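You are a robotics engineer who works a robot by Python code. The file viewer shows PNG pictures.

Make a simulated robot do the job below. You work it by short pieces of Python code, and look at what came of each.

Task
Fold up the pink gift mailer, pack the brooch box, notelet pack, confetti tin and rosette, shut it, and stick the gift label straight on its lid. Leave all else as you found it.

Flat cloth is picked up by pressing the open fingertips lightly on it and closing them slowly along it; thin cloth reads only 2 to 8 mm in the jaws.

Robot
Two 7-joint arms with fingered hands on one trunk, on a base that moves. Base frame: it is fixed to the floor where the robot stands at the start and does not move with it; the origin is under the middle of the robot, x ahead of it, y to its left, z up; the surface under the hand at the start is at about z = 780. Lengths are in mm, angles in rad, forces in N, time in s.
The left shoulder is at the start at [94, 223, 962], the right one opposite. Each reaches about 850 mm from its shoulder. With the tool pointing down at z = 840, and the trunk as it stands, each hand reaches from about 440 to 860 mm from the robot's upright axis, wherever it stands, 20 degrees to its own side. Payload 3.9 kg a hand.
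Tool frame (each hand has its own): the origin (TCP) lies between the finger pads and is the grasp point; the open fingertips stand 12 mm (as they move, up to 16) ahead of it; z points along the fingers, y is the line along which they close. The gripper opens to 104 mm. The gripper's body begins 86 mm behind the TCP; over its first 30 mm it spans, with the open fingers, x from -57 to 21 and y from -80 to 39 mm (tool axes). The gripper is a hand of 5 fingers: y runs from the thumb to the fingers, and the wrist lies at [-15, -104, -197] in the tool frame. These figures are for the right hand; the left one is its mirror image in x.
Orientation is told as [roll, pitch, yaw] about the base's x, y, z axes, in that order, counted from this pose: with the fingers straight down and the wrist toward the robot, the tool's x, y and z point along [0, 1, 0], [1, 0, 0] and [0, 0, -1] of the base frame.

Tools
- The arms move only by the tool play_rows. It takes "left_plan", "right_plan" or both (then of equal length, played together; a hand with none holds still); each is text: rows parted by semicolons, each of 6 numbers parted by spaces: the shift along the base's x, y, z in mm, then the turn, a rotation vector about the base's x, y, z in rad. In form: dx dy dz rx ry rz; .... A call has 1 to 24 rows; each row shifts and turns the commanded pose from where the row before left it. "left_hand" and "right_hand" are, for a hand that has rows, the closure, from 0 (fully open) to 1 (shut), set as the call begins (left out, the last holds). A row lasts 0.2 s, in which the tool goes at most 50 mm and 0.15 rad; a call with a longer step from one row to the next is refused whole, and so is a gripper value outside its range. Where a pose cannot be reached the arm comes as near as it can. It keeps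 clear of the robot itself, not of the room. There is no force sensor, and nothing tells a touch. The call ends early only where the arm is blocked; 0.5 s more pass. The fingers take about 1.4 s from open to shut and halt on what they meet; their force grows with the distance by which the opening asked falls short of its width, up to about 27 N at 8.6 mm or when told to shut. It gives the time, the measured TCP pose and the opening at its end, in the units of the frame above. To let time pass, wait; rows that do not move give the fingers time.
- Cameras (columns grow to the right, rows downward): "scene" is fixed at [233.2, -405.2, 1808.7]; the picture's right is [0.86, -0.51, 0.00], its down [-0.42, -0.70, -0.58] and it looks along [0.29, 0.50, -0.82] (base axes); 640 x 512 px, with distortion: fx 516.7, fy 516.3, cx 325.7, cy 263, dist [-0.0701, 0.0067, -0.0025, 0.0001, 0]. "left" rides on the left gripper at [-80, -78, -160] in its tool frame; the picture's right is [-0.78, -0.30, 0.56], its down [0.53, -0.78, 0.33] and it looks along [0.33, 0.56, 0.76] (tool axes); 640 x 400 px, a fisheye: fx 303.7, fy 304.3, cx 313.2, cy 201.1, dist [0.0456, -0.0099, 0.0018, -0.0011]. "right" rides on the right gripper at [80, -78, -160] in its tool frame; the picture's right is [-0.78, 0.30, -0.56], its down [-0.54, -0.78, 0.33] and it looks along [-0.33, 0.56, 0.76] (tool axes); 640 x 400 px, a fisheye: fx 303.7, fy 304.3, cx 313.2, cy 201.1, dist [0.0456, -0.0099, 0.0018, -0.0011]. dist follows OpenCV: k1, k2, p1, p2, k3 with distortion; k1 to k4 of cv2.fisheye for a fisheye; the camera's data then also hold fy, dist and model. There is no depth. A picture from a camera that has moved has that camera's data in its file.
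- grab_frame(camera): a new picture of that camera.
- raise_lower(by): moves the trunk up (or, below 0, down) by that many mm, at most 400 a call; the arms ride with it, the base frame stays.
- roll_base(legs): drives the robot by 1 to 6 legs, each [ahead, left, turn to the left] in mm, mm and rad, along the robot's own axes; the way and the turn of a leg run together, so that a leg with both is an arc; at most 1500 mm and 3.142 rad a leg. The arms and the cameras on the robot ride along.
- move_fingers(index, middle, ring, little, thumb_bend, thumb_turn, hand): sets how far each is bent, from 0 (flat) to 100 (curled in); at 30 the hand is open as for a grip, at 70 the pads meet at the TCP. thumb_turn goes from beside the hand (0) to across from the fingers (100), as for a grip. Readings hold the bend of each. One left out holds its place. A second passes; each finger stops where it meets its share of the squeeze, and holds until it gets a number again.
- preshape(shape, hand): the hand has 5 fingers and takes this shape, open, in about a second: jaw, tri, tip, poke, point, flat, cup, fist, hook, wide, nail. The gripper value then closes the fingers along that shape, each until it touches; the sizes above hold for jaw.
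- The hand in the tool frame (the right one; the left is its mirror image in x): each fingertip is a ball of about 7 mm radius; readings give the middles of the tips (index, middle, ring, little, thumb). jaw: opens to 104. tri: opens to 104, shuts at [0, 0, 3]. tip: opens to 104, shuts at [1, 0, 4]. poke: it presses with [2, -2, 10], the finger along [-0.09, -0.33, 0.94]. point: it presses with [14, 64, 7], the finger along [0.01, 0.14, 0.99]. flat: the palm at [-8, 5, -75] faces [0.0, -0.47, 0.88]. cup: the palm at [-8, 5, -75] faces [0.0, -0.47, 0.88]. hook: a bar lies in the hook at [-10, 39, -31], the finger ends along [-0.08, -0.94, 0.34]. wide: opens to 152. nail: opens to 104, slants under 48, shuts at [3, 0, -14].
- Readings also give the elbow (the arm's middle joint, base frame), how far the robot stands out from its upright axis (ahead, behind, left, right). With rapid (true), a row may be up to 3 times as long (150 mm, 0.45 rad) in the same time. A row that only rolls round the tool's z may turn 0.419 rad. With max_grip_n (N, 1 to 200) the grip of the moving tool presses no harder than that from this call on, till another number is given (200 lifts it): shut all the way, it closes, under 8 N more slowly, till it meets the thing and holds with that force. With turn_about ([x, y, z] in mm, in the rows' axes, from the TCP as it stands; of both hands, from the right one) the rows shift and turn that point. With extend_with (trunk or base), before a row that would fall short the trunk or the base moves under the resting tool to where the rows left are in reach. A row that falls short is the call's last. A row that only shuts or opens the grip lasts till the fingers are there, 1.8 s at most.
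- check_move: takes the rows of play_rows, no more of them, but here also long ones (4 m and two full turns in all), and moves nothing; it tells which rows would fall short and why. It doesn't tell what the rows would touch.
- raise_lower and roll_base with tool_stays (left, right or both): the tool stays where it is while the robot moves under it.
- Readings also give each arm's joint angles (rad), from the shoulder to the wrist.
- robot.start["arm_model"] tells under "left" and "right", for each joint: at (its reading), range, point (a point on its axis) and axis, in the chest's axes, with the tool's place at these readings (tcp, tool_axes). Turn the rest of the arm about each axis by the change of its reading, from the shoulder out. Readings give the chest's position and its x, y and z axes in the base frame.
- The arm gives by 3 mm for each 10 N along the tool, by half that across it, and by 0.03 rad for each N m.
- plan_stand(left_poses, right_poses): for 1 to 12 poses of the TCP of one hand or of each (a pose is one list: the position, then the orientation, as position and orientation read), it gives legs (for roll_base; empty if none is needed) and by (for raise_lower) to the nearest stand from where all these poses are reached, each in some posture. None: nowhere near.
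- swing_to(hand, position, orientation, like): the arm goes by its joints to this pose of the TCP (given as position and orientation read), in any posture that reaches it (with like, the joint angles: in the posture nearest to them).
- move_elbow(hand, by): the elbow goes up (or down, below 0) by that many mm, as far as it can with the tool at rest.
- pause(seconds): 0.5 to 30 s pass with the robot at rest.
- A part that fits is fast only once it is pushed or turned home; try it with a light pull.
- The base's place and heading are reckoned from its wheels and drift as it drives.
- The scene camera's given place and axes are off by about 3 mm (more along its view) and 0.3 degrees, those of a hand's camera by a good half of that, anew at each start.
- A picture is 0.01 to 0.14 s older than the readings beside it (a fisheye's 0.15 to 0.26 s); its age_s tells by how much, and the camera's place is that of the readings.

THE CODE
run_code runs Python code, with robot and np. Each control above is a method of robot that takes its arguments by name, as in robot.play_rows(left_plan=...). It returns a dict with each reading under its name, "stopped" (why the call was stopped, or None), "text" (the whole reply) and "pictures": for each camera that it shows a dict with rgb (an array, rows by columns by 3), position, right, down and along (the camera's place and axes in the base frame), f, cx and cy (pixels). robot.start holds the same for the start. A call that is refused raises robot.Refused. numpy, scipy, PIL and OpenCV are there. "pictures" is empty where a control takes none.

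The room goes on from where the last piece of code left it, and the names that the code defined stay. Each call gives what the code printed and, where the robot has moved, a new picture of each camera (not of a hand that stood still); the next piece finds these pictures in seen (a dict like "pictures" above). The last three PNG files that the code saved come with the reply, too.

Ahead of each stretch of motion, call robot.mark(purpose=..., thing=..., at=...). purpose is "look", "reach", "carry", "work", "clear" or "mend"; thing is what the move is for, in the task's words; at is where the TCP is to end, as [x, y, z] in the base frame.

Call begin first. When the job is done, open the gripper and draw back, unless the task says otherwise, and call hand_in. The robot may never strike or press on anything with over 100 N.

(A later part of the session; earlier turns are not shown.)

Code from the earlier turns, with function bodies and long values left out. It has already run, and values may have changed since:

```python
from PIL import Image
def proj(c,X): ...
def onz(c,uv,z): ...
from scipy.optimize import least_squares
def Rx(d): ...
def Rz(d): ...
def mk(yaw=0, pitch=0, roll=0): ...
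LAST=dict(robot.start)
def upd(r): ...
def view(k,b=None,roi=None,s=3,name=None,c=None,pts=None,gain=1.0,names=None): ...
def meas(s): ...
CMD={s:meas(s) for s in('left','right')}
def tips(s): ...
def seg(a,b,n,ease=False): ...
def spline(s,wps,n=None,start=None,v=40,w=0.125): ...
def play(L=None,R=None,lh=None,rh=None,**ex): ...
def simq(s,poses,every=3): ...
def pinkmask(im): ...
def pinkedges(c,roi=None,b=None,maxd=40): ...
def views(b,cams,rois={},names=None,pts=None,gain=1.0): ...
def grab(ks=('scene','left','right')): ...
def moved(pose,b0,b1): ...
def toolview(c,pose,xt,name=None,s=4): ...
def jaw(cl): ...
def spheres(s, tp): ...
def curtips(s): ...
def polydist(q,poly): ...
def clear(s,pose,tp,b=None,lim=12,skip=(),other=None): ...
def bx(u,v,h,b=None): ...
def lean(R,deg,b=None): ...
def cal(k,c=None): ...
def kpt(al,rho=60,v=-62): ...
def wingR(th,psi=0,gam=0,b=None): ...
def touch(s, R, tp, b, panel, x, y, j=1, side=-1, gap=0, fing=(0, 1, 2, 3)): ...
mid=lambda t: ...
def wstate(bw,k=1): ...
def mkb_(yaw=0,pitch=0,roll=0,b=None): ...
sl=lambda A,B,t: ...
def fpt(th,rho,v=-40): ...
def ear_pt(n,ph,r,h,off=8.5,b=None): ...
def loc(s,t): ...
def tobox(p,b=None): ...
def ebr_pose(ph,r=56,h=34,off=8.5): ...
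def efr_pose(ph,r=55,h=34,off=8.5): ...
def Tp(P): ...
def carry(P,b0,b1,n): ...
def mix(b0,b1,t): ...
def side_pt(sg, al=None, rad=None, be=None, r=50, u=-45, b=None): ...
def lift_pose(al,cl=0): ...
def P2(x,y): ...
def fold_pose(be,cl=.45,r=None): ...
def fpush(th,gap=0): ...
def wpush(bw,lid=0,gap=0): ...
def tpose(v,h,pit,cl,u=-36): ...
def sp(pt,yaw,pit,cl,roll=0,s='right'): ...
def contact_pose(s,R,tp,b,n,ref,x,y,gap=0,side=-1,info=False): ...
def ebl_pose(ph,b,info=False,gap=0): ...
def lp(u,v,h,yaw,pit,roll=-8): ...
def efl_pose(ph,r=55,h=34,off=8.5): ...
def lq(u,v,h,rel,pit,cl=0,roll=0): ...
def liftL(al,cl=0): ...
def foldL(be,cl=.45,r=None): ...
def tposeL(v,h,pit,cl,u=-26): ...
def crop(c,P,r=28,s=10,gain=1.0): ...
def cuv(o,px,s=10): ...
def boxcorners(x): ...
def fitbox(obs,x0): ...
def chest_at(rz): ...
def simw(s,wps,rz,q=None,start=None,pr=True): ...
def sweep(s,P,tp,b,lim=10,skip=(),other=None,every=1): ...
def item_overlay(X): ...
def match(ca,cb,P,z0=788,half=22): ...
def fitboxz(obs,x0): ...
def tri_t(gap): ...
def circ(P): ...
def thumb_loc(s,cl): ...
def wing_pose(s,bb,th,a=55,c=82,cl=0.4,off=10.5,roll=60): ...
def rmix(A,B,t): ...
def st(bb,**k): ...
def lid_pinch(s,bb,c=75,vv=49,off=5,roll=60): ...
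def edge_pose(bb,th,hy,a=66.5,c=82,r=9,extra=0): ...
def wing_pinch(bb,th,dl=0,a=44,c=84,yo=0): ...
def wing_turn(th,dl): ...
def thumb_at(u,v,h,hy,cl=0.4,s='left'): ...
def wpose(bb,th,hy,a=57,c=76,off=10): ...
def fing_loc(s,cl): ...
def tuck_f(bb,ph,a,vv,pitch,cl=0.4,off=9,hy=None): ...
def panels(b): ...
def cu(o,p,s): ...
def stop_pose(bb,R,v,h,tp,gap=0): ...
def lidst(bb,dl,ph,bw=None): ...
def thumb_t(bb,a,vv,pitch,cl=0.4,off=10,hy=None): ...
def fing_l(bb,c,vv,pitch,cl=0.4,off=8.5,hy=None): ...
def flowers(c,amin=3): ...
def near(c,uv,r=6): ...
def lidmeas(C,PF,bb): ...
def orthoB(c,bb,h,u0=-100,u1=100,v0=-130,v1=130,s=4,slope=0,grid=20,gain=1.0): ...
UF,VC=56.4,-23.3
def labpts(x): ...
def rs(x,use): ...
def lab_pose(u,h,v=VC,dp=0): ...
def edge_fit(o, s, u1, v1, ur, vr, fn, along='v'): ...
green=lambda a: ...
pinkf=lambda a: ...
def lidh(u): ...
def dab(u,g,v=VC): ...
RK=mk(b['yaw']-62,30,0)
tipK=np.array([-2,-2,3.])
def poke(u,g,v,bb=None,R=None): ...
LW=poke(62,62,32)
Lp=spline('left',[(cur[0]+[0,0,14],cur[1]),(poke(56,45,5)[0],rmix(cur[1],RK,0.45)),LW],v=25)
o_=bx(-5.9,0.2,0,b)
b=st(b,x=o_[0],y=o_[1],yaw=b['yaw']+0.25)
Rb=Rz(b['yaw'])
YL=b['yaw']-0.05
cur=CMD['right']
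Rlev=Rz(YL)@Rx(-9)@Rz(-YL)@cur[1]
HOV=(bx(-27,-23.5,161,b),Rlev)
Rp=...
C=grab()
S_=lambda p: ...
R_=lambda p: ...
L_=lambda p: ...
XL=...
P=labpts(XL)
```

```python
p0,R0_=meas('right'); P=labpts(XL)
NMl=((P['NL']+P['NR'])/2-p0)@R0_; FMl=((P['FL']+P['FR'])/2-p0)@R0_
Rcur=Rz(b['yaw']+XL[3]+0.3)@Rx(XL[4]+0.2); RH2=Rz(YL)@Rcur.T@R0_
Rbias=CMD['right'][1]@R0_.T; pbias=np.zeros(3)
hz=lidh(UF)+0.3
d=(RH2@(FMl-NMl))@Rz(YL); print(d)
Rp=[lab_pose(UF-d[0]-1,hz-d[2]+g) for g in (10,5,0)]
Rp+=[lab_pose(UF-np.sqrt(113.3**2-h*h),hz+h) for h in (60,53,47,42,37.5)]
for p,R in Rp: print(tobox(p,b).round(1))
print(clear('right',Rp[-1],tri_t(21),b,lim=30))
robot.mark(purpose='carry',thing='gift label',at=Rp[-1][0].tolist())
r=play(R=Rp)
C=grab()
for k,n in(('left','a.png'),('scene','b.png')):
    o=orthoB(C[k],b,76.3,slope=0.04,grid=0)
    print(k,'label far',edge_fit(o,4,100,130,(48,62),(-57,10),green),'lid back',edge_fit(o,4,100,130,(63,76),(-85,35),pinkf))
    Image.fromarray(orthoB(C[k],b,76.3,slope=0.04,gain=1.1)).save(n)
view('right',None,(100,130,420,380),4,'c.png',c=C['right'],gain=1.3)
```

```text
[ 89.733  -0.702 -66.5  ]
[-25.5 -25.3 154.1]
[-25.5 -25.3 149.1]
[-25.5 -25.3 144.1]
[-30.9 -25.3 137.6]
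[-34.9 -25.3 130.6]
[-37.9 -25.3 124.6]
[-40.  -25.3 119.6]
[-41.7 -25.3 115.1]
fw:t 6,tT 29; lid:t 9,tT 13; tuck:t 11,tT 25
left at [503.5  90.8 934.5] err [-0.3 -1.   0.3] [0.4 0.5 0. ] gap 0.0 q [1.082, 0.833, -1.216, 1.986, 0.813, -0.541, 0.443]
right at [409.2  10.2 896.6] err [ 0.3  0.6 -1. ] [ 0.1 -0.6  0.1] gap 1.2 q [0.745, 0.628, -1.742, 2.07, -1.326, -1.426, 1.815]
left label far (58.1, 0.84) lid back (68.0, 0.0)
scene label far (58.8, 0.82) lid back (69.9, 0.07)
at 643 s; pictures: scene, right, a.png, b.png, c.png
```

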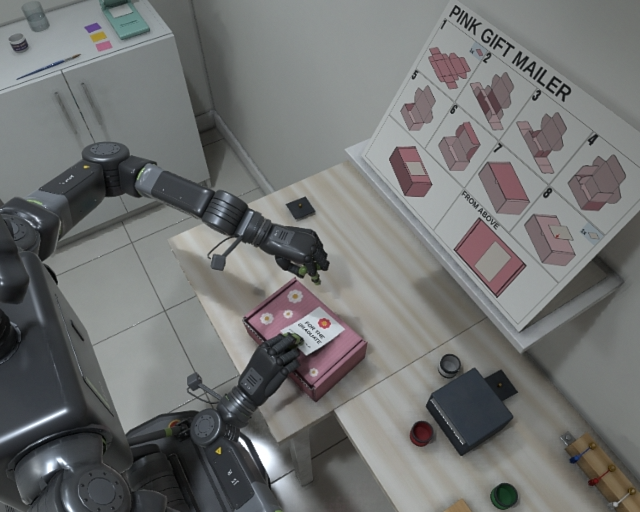

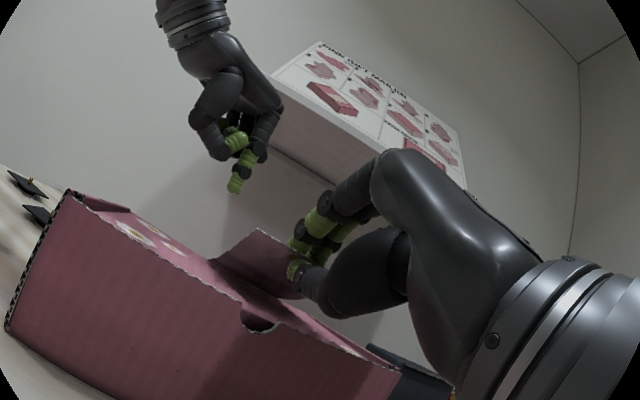

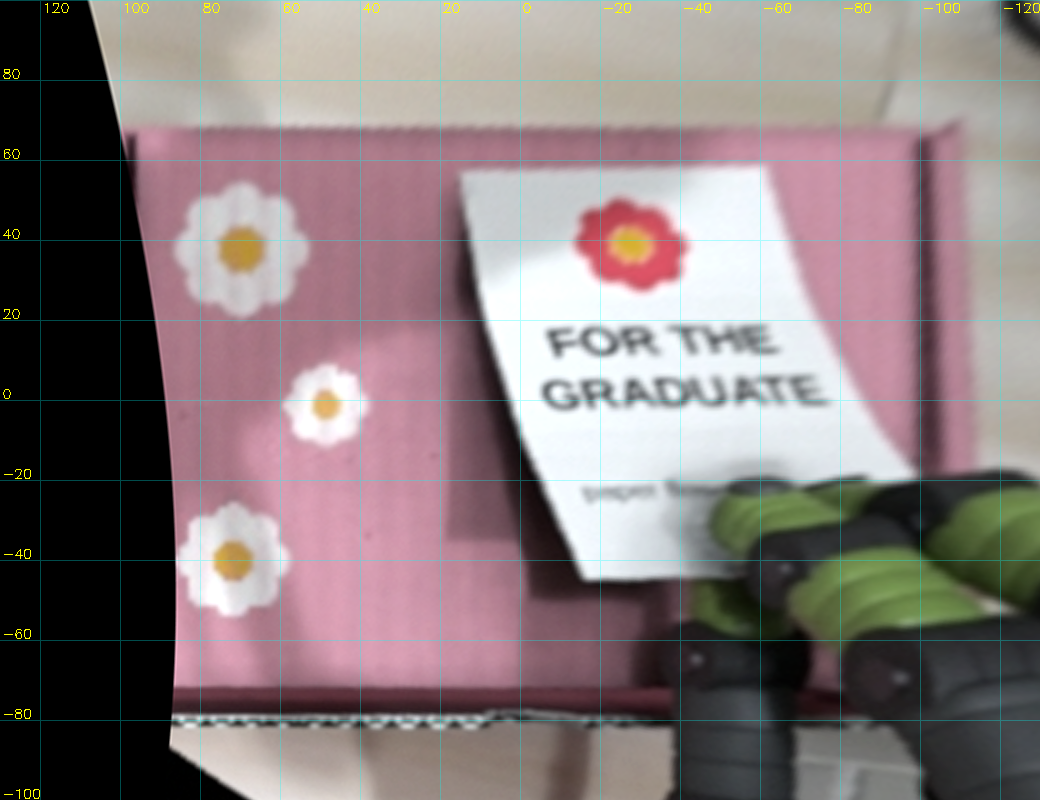

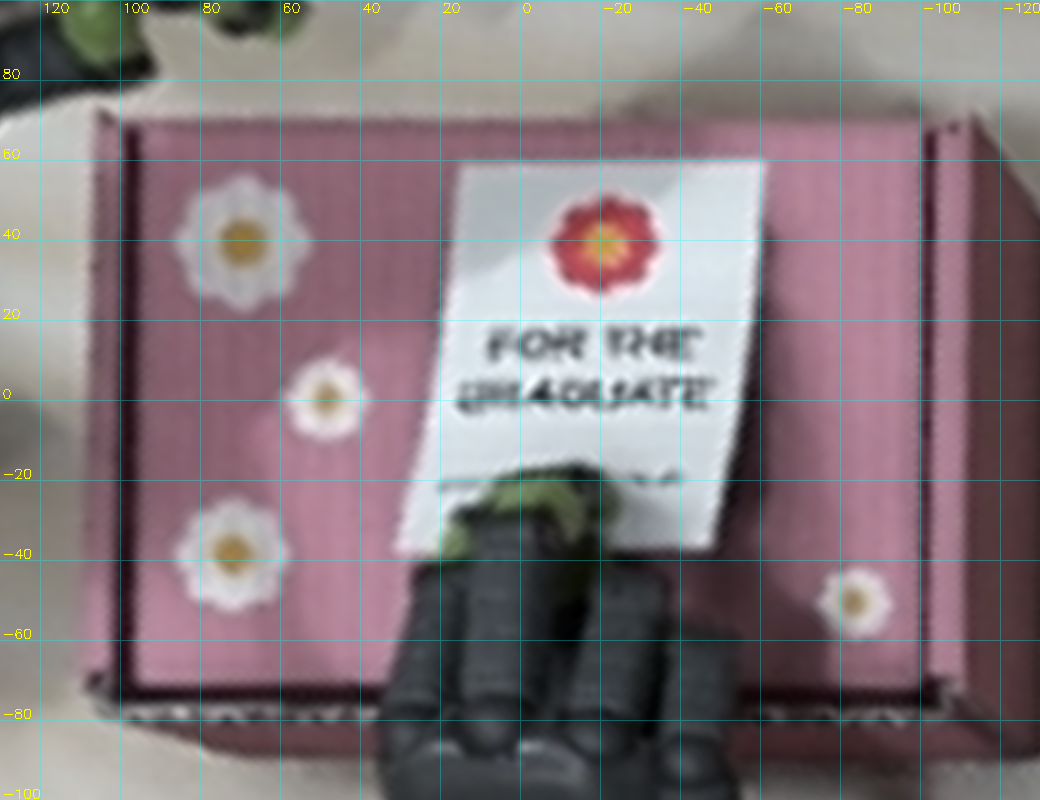

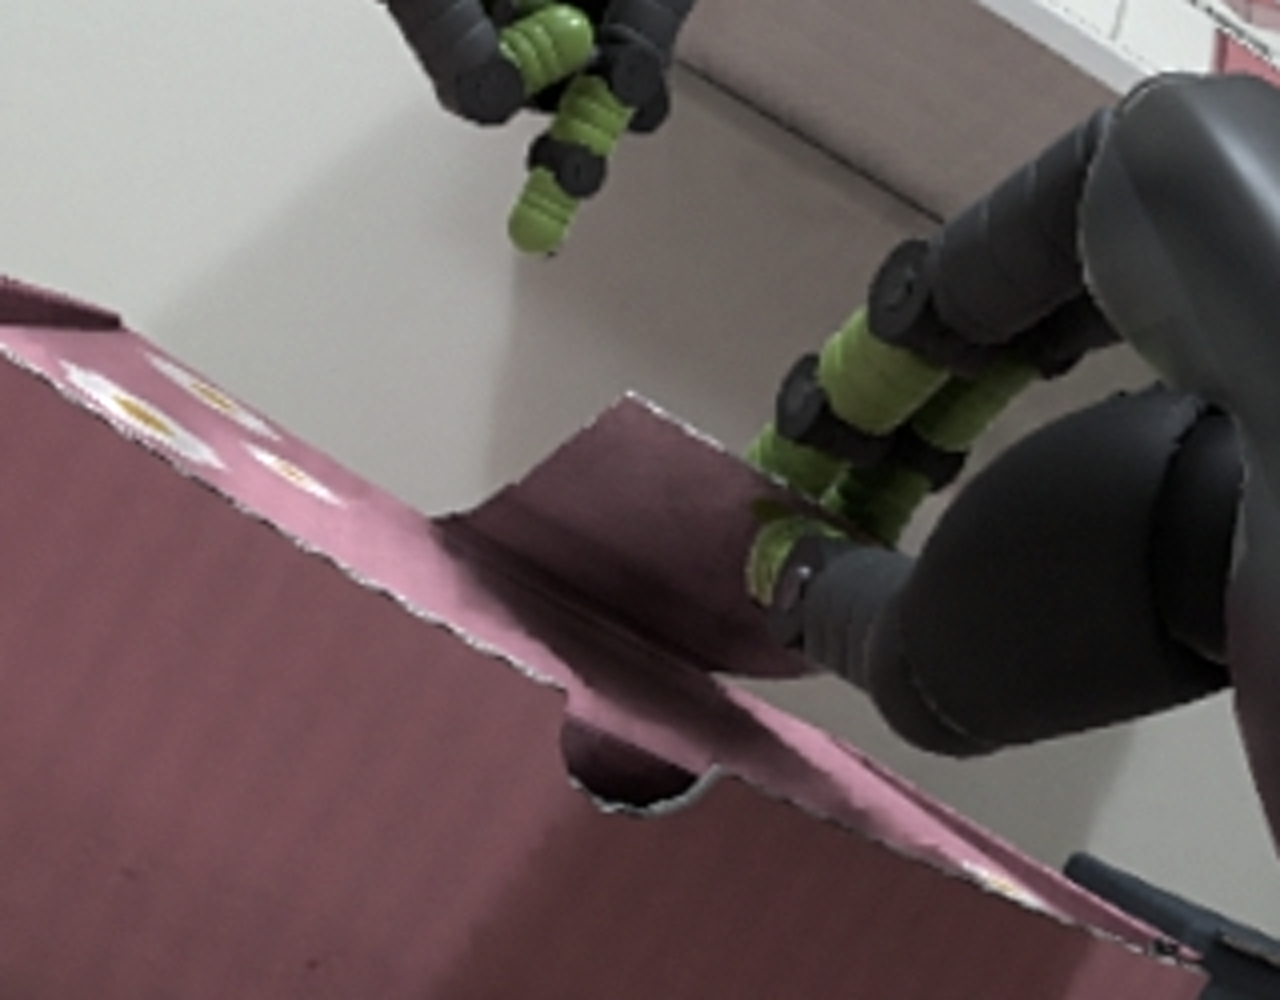

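```python
tipK=np.array(LAST['left_fingertips'][0]); print(tipK)
RK=mk(b['yaw']-62,35,0)
cur=CMD['right']; piv=bx(58,-23.3,78,b); Rr_=Rz(-0.7)
RE=(piv+Rr_@(cur[0]-piv),Rr_@cur[1])
Lp=spline('left',[poke(44,42,0),poke(36,16,-22)],v=22)+[poke(35,9,-22.5),poke(34,4,-22.5),poke(33,0.5,-22.5),poke(33,-2,-22.5),poke(33,-4,-22.5)]
sweep('left',Lp,curtips('left'),b,lim=12,other=([RE],curtips('right')))
simq('left',Lp,3)
robot.mark(purpose='work',thing='gift label',at=Lp[-1][0].tolist())
r=play(L=Lp,R=seg(cur,RE,2))
print(tobox(tips('left'),b).round(1)[0],LAST['left_fingertips'][0])
C=grab()
for k,n in(('left','a.png'),('scene','b.png')):
    Image.fromarray(orthoB(C[k],b,76.3,slope=0.04,gain=1.1)).save(n)
view('right',None,(100,130,420,380),4,'c.png',c=C['right'],gain=1.3)
```

```text
[-2.8 -0.6  2.6]
left 4 [484.  33. 879.] lid:iT 7
left 5 [483.  33. 874.] lid:iT 2,i 8
left 6 [482.  32. 870.] lid:iT -1,i 5,t 12
left 7 [482.  32. 868.] lid:iT -4,i 2,t 9
left 8 [482.  32. 866.] lid:iT -6,i 0,t 7
2 [ 0.86  0.71 -1.13  1.98  0.48 -0.5   0.56] 0.0 0.0 elb [215. 467. 980.] wr [ 365.  205. 1004.]
5 [ 0.79  0.66 -1.13  1.94  0.4  -0.48  0.56] 0.0 0.0 elb [210. 453. 959.] wr [363. 191. 976.]
8 [ 0.77  0.65 -1.13  1.92  0.38 -0.46  0.56] 0.0 0.0 elb [207. 451. 955.] wr [362. 191. 968.]
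left at [479.4  31.  869. ] err [-2.8 -1.5  3.1] [0.2 0.4 0.2] gap 0.0 q [0.773, 0.651, -1.133, 1.944, 0.358, -0.49, 0.592]
right at [408.6  11.7 897.4] err [ 0.   0.9 -0.2] [ 0.2 -0.5 -0.2] gap 0.8 q [0.737, 0.616, -1.737, 2.065, -1.323, -1.44, 1.798]
[ 32.2 -23.6  84.6] [-0.9, 0.9, 2.9]
at 645 s; pictures: scene, left, a.png, b.png, c.png
```

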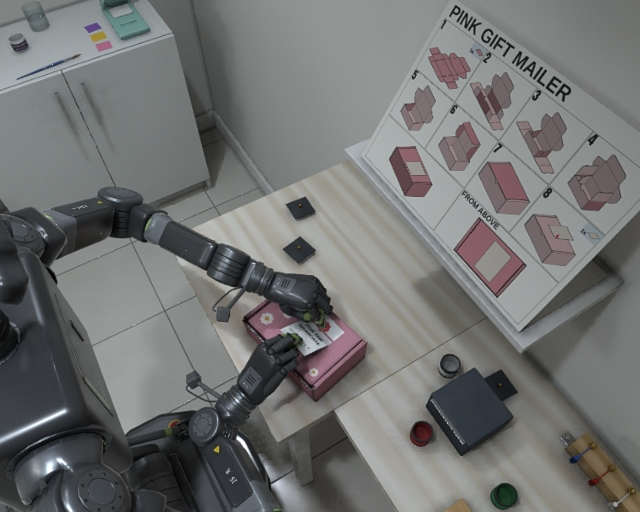

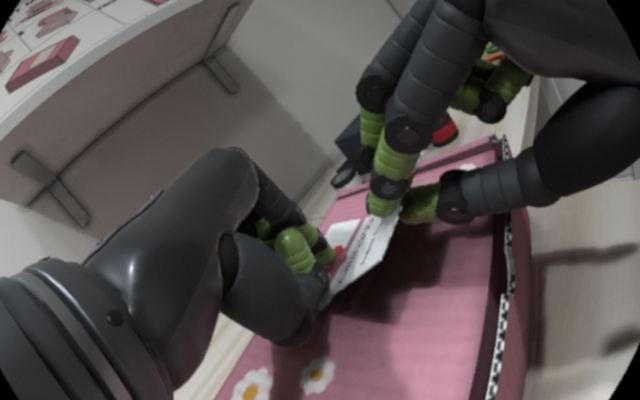

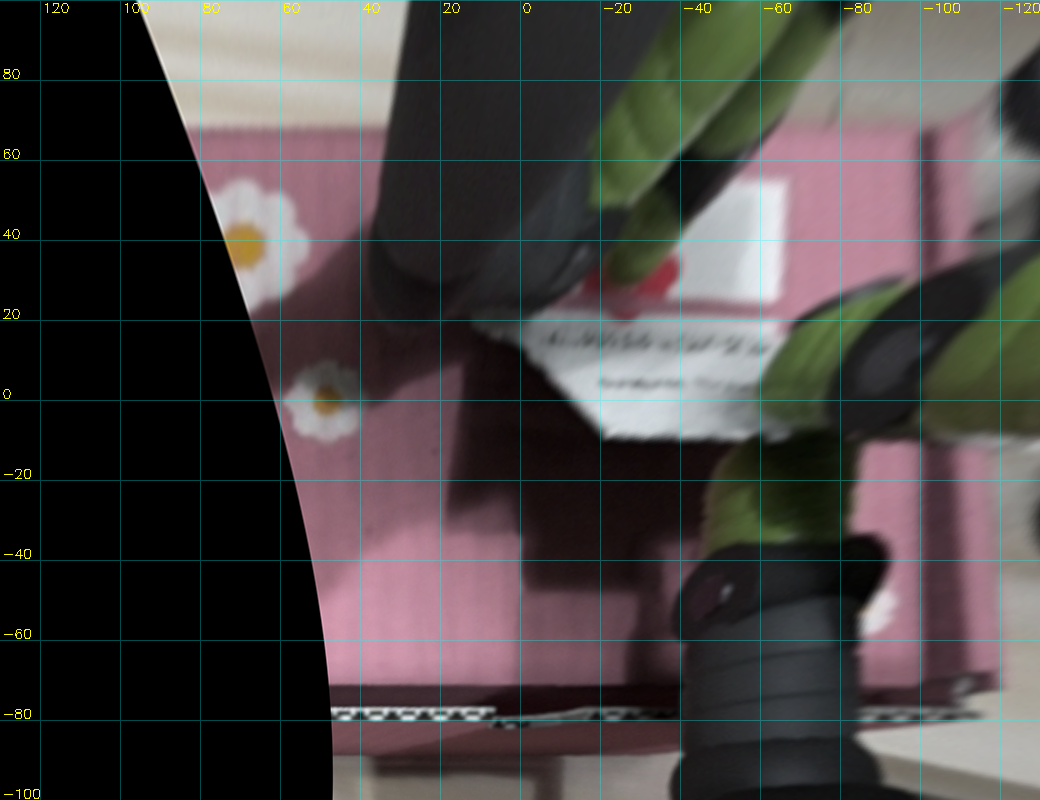

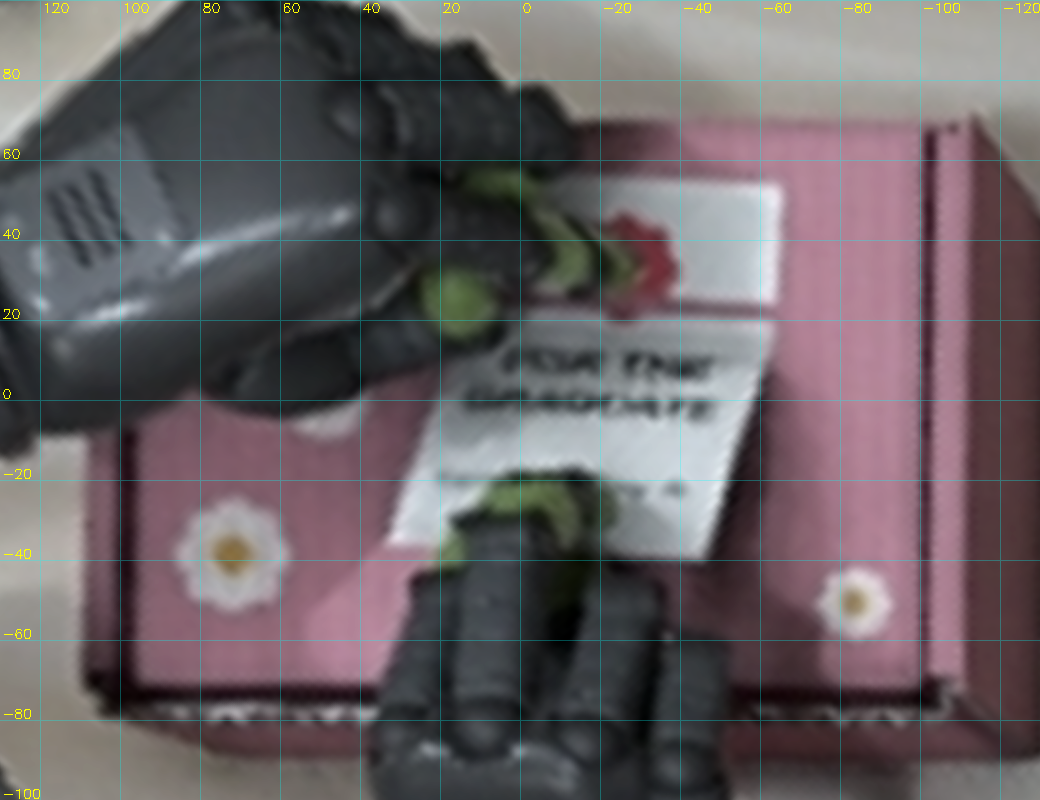

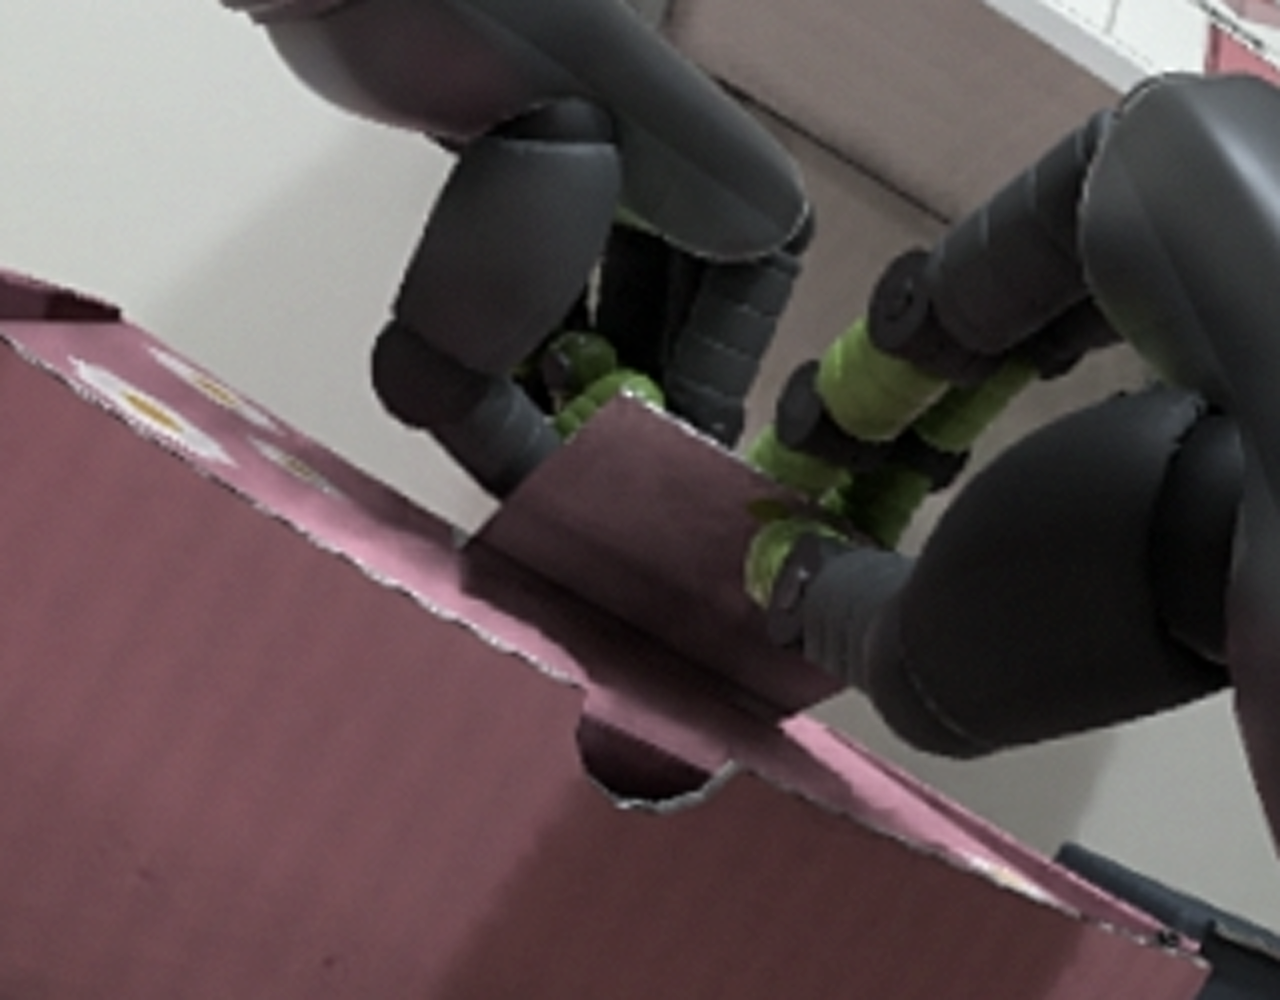

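```python
def labcheck(C,ks=('scene','left'),vr=(-60,-25),ur=(27,52)):
    for k in ks:
        o=orthoB(C[k],b,76.3,slope=0.04,grid=0)
        print(k,'far',edge_fit(o,4,100,130,(48,62),vr,green),'right',edge_fit(o,4,100,130,ur,(-72,-56),green,along='u'),'lid back',edge_fit(o,4,100,130,(63,76),(-92,-35),pinkf))
labcheck(C,('scene',)); labcheck(C,('left',),vr=(-63,-52))
S_=lambda p:cu((230,250),p,1000/170)
views(None,C,{'scene':(230,250,400,420),'left':(290,160,450,320),'right':(180,200,340,330)},gain=1.3)
```

```text
scene far (55.0, -2.82) right (-64.7, -3.07) lid back (69.8, 0.41)
left far (55.2, -4.76) right (-65.7, -3.4) lid back (68.0, 4.16)
at 645 s; pictures: a.png, b.png, c.png
```

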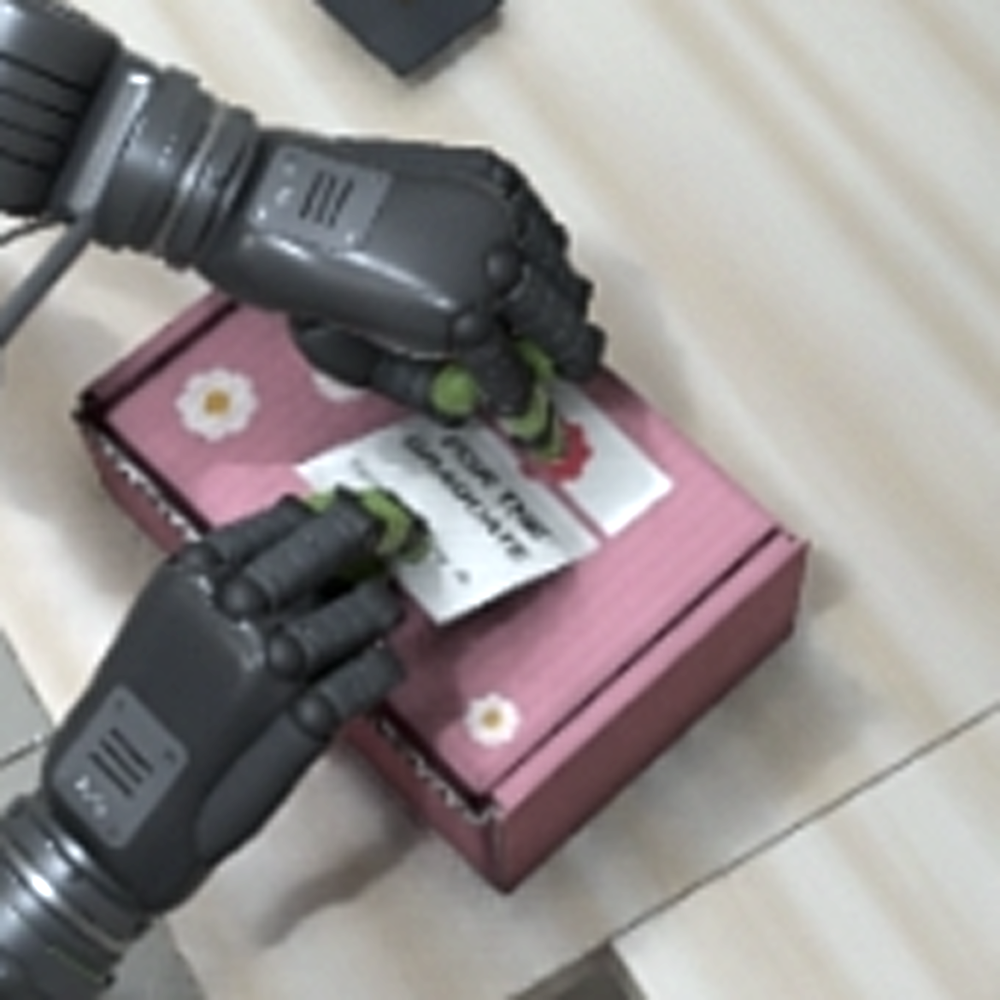

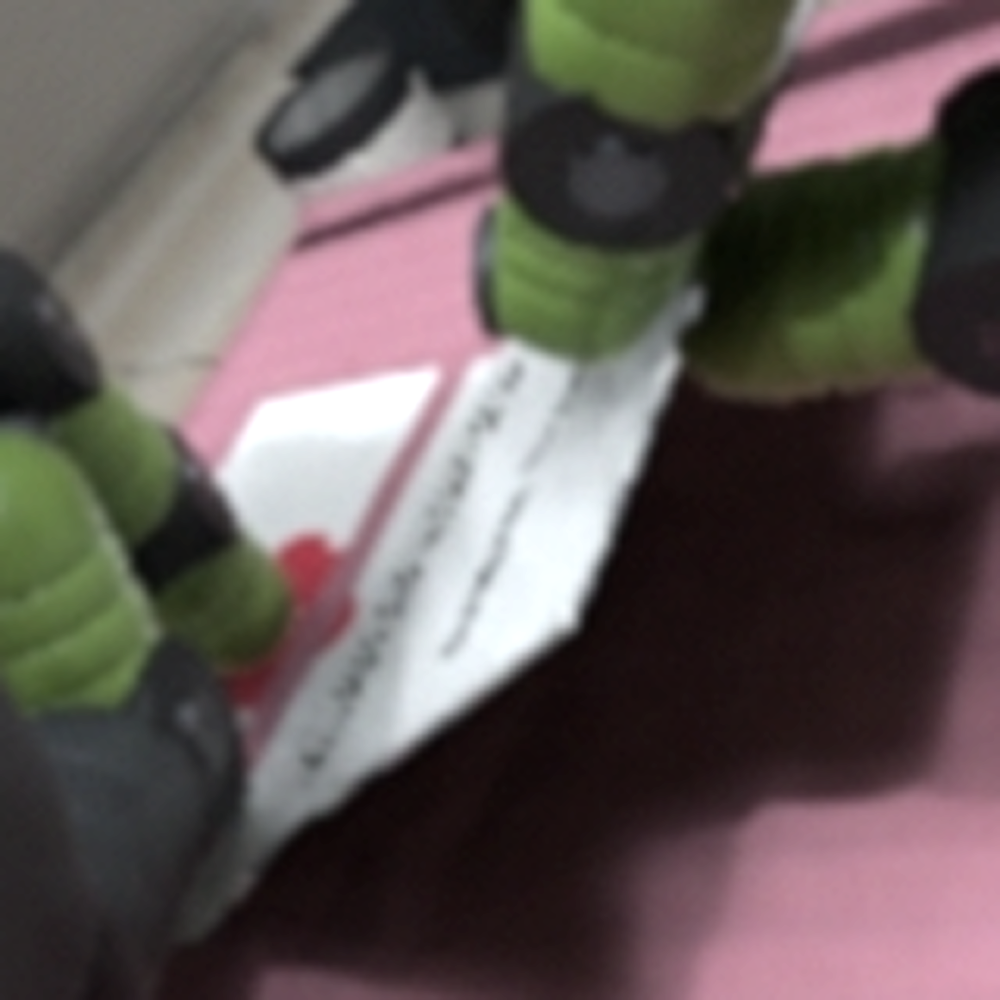

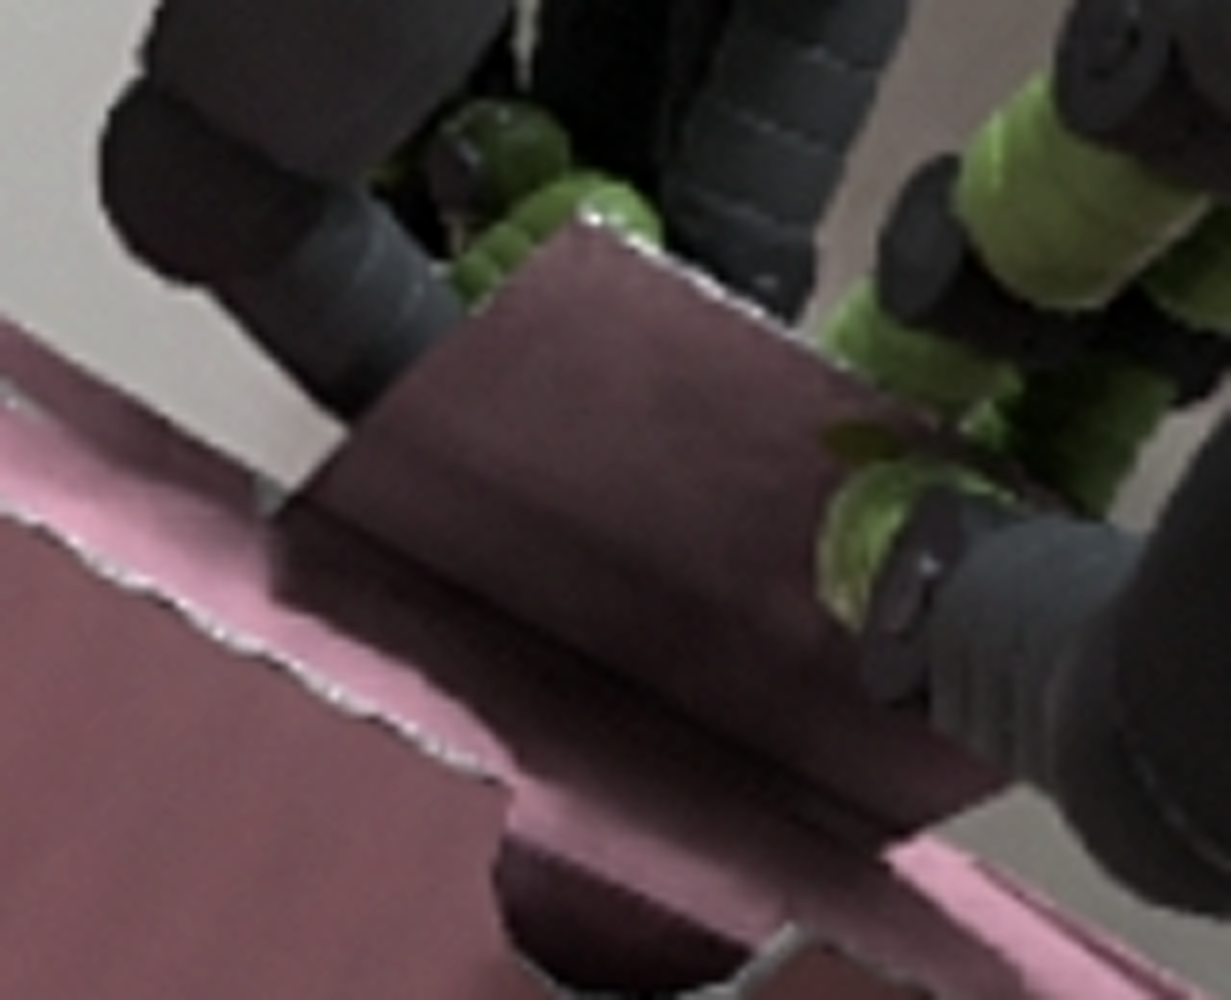

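```python
cur=CMD['right']; piv=bx(32.2,-23.6,78,b); Rr_=Rz(3.2)
RE=(piv+Rr_@(cur[0]-piv)+Rb@[0.5,0,0],Rr_@cur[1])
robot.mark(purpose='work',thing='gift label',at=RE[0].tolist())
r=play(R=seg(cur,RE,3))
print(tobox(tips('left'),b).round(1)[0],LAST['left_fingertips'][0])
C=grab(); labcheck(C,('scene',)); labcheck(C,('left',),vr=(-63,-52))
Image.fromarray(orthoB(C['scene'],b,76.3,slope=0.04,gain=1.1)).save('a.png')
```

```text
left at [479.4  30.6 868.8] err [-2.8 -1.9  2.9] [0.1 0.3 0.2] gap 0.0 q [0.773, 0.649, -1.133, 1.943, 0.358, -0.49, 0.592]
right at [408.8   7.5 895.5] err [-1.4  0.6 -2.1] [ 0.1 -0.3  0. ] gap 0.8 q [0.759, 0.663, -1.751, 2.077, -1.333, -1.381, 1.859]
[ 31.8 -24.9  85.3] [-1.6, 1.9, 2.6]
scene far (55.4, -2.29) right (-66.0, -1.65) lid back (70.6, -0.07)
left far (55.6, -0.63) right (-66.8, -2.44) lid back (68.2, 6.88)
at 646 s; pictures: scene, right, a.png
```

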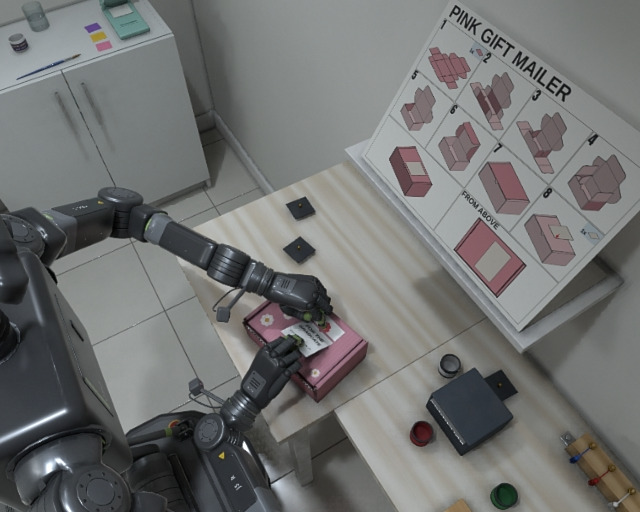

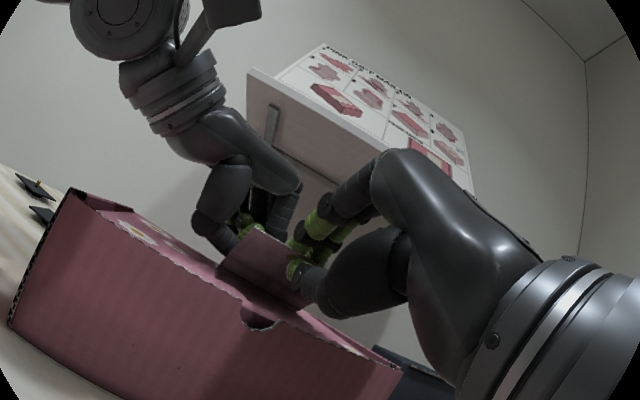

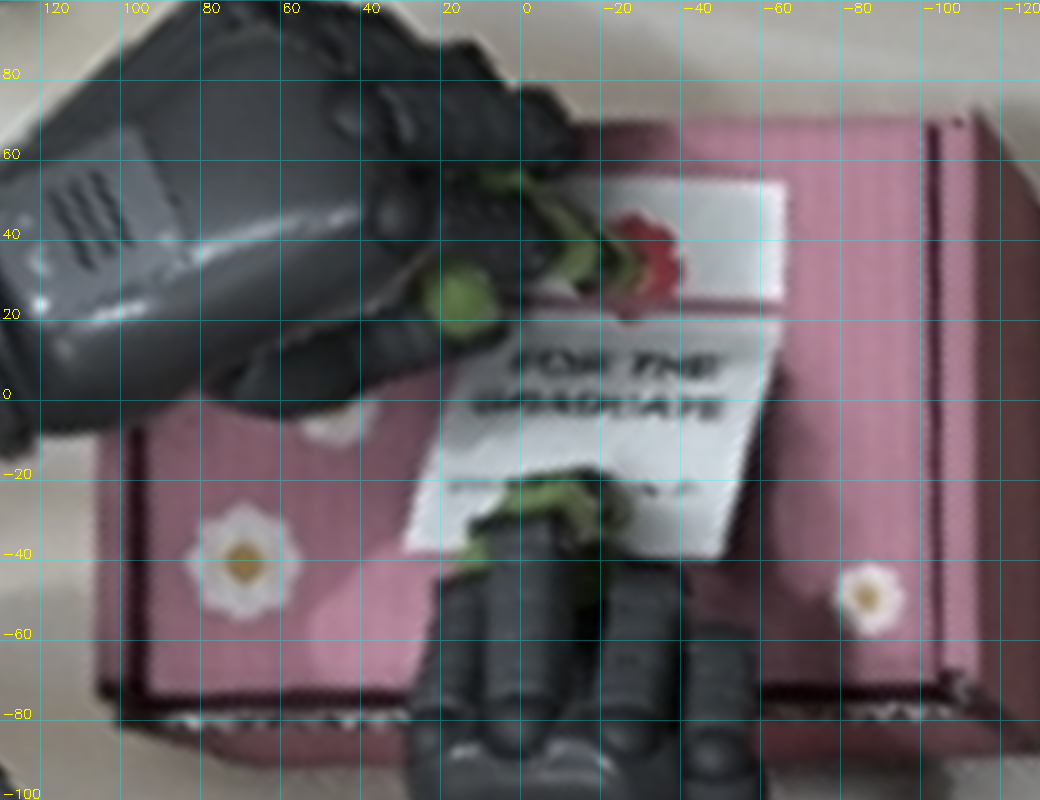

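```python
Lp=[poke(33,g,-22.5) for g in (0,5,14)]
robot.mark(purpose='mend',thing='gift label',at=Lp[-1][0].tolist())
r=play(L=Lp)
print(tobox(tips('left'),b).round(1)[0],LAST['left_fingertips'][0])
C=grab(); labcheck(C,('scene',))
def flw(C,k,bb):
    o={}
    for n,(u,v) in FLO.items():
        uv=near(C[k],proj(C[k],bx(u,v,lidh(u),bb)).ravel(),6)
        if uv is not None: o[n]=tobox(onz(C[k],uv,782.5+lidh(u)),bb)[:2].round(1)
    return o
FLO=dict(A=(39.5,69.4),B=(0.3,48.4),C=(-38.4,72.1),D=(-50.5,-83.4))
print(flw(C,'scene',b),flw(C,'left',b))
Image.fromarray(orthoB(C['scene'],b,76.3,slope=0.04,gain=1.1)).save('a.png')
view('left',None,(290,140,490,340),5,'b.png',c=C['left'],gain=1.3)
view('right',None,(180,200,340,330),7,'c.png',c=C['right'],gain=1.5)
```

```text
left at [480.2  31.7 883.8] err [-2.  -0.8 -0.1] [0.3 0.5 0.4] gap 0.0 q [0.805, 0.656, -1.127, 1.976, 0.387, -0.534, 0.595]
right at [409.6   6.9 895.6] err [-0.6 -0.  -2. ] [ 0.1 -0.3 -0.1] gap 0.8 q [0.759, 0.665, -1.751, 2.077, -1.333, -1.381, 1.859]
[ 31.9 -23.7  99.5] [-2.3, 0.9, 2.8]
scene far (55.6, -1.86) right (-66.4, -2.17) lid back (70.8, 0.8)
{'C': array([-40.8,  68.6])} {}
at 647 s; pictures: scene, left, a.png, b.png, c.png
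```

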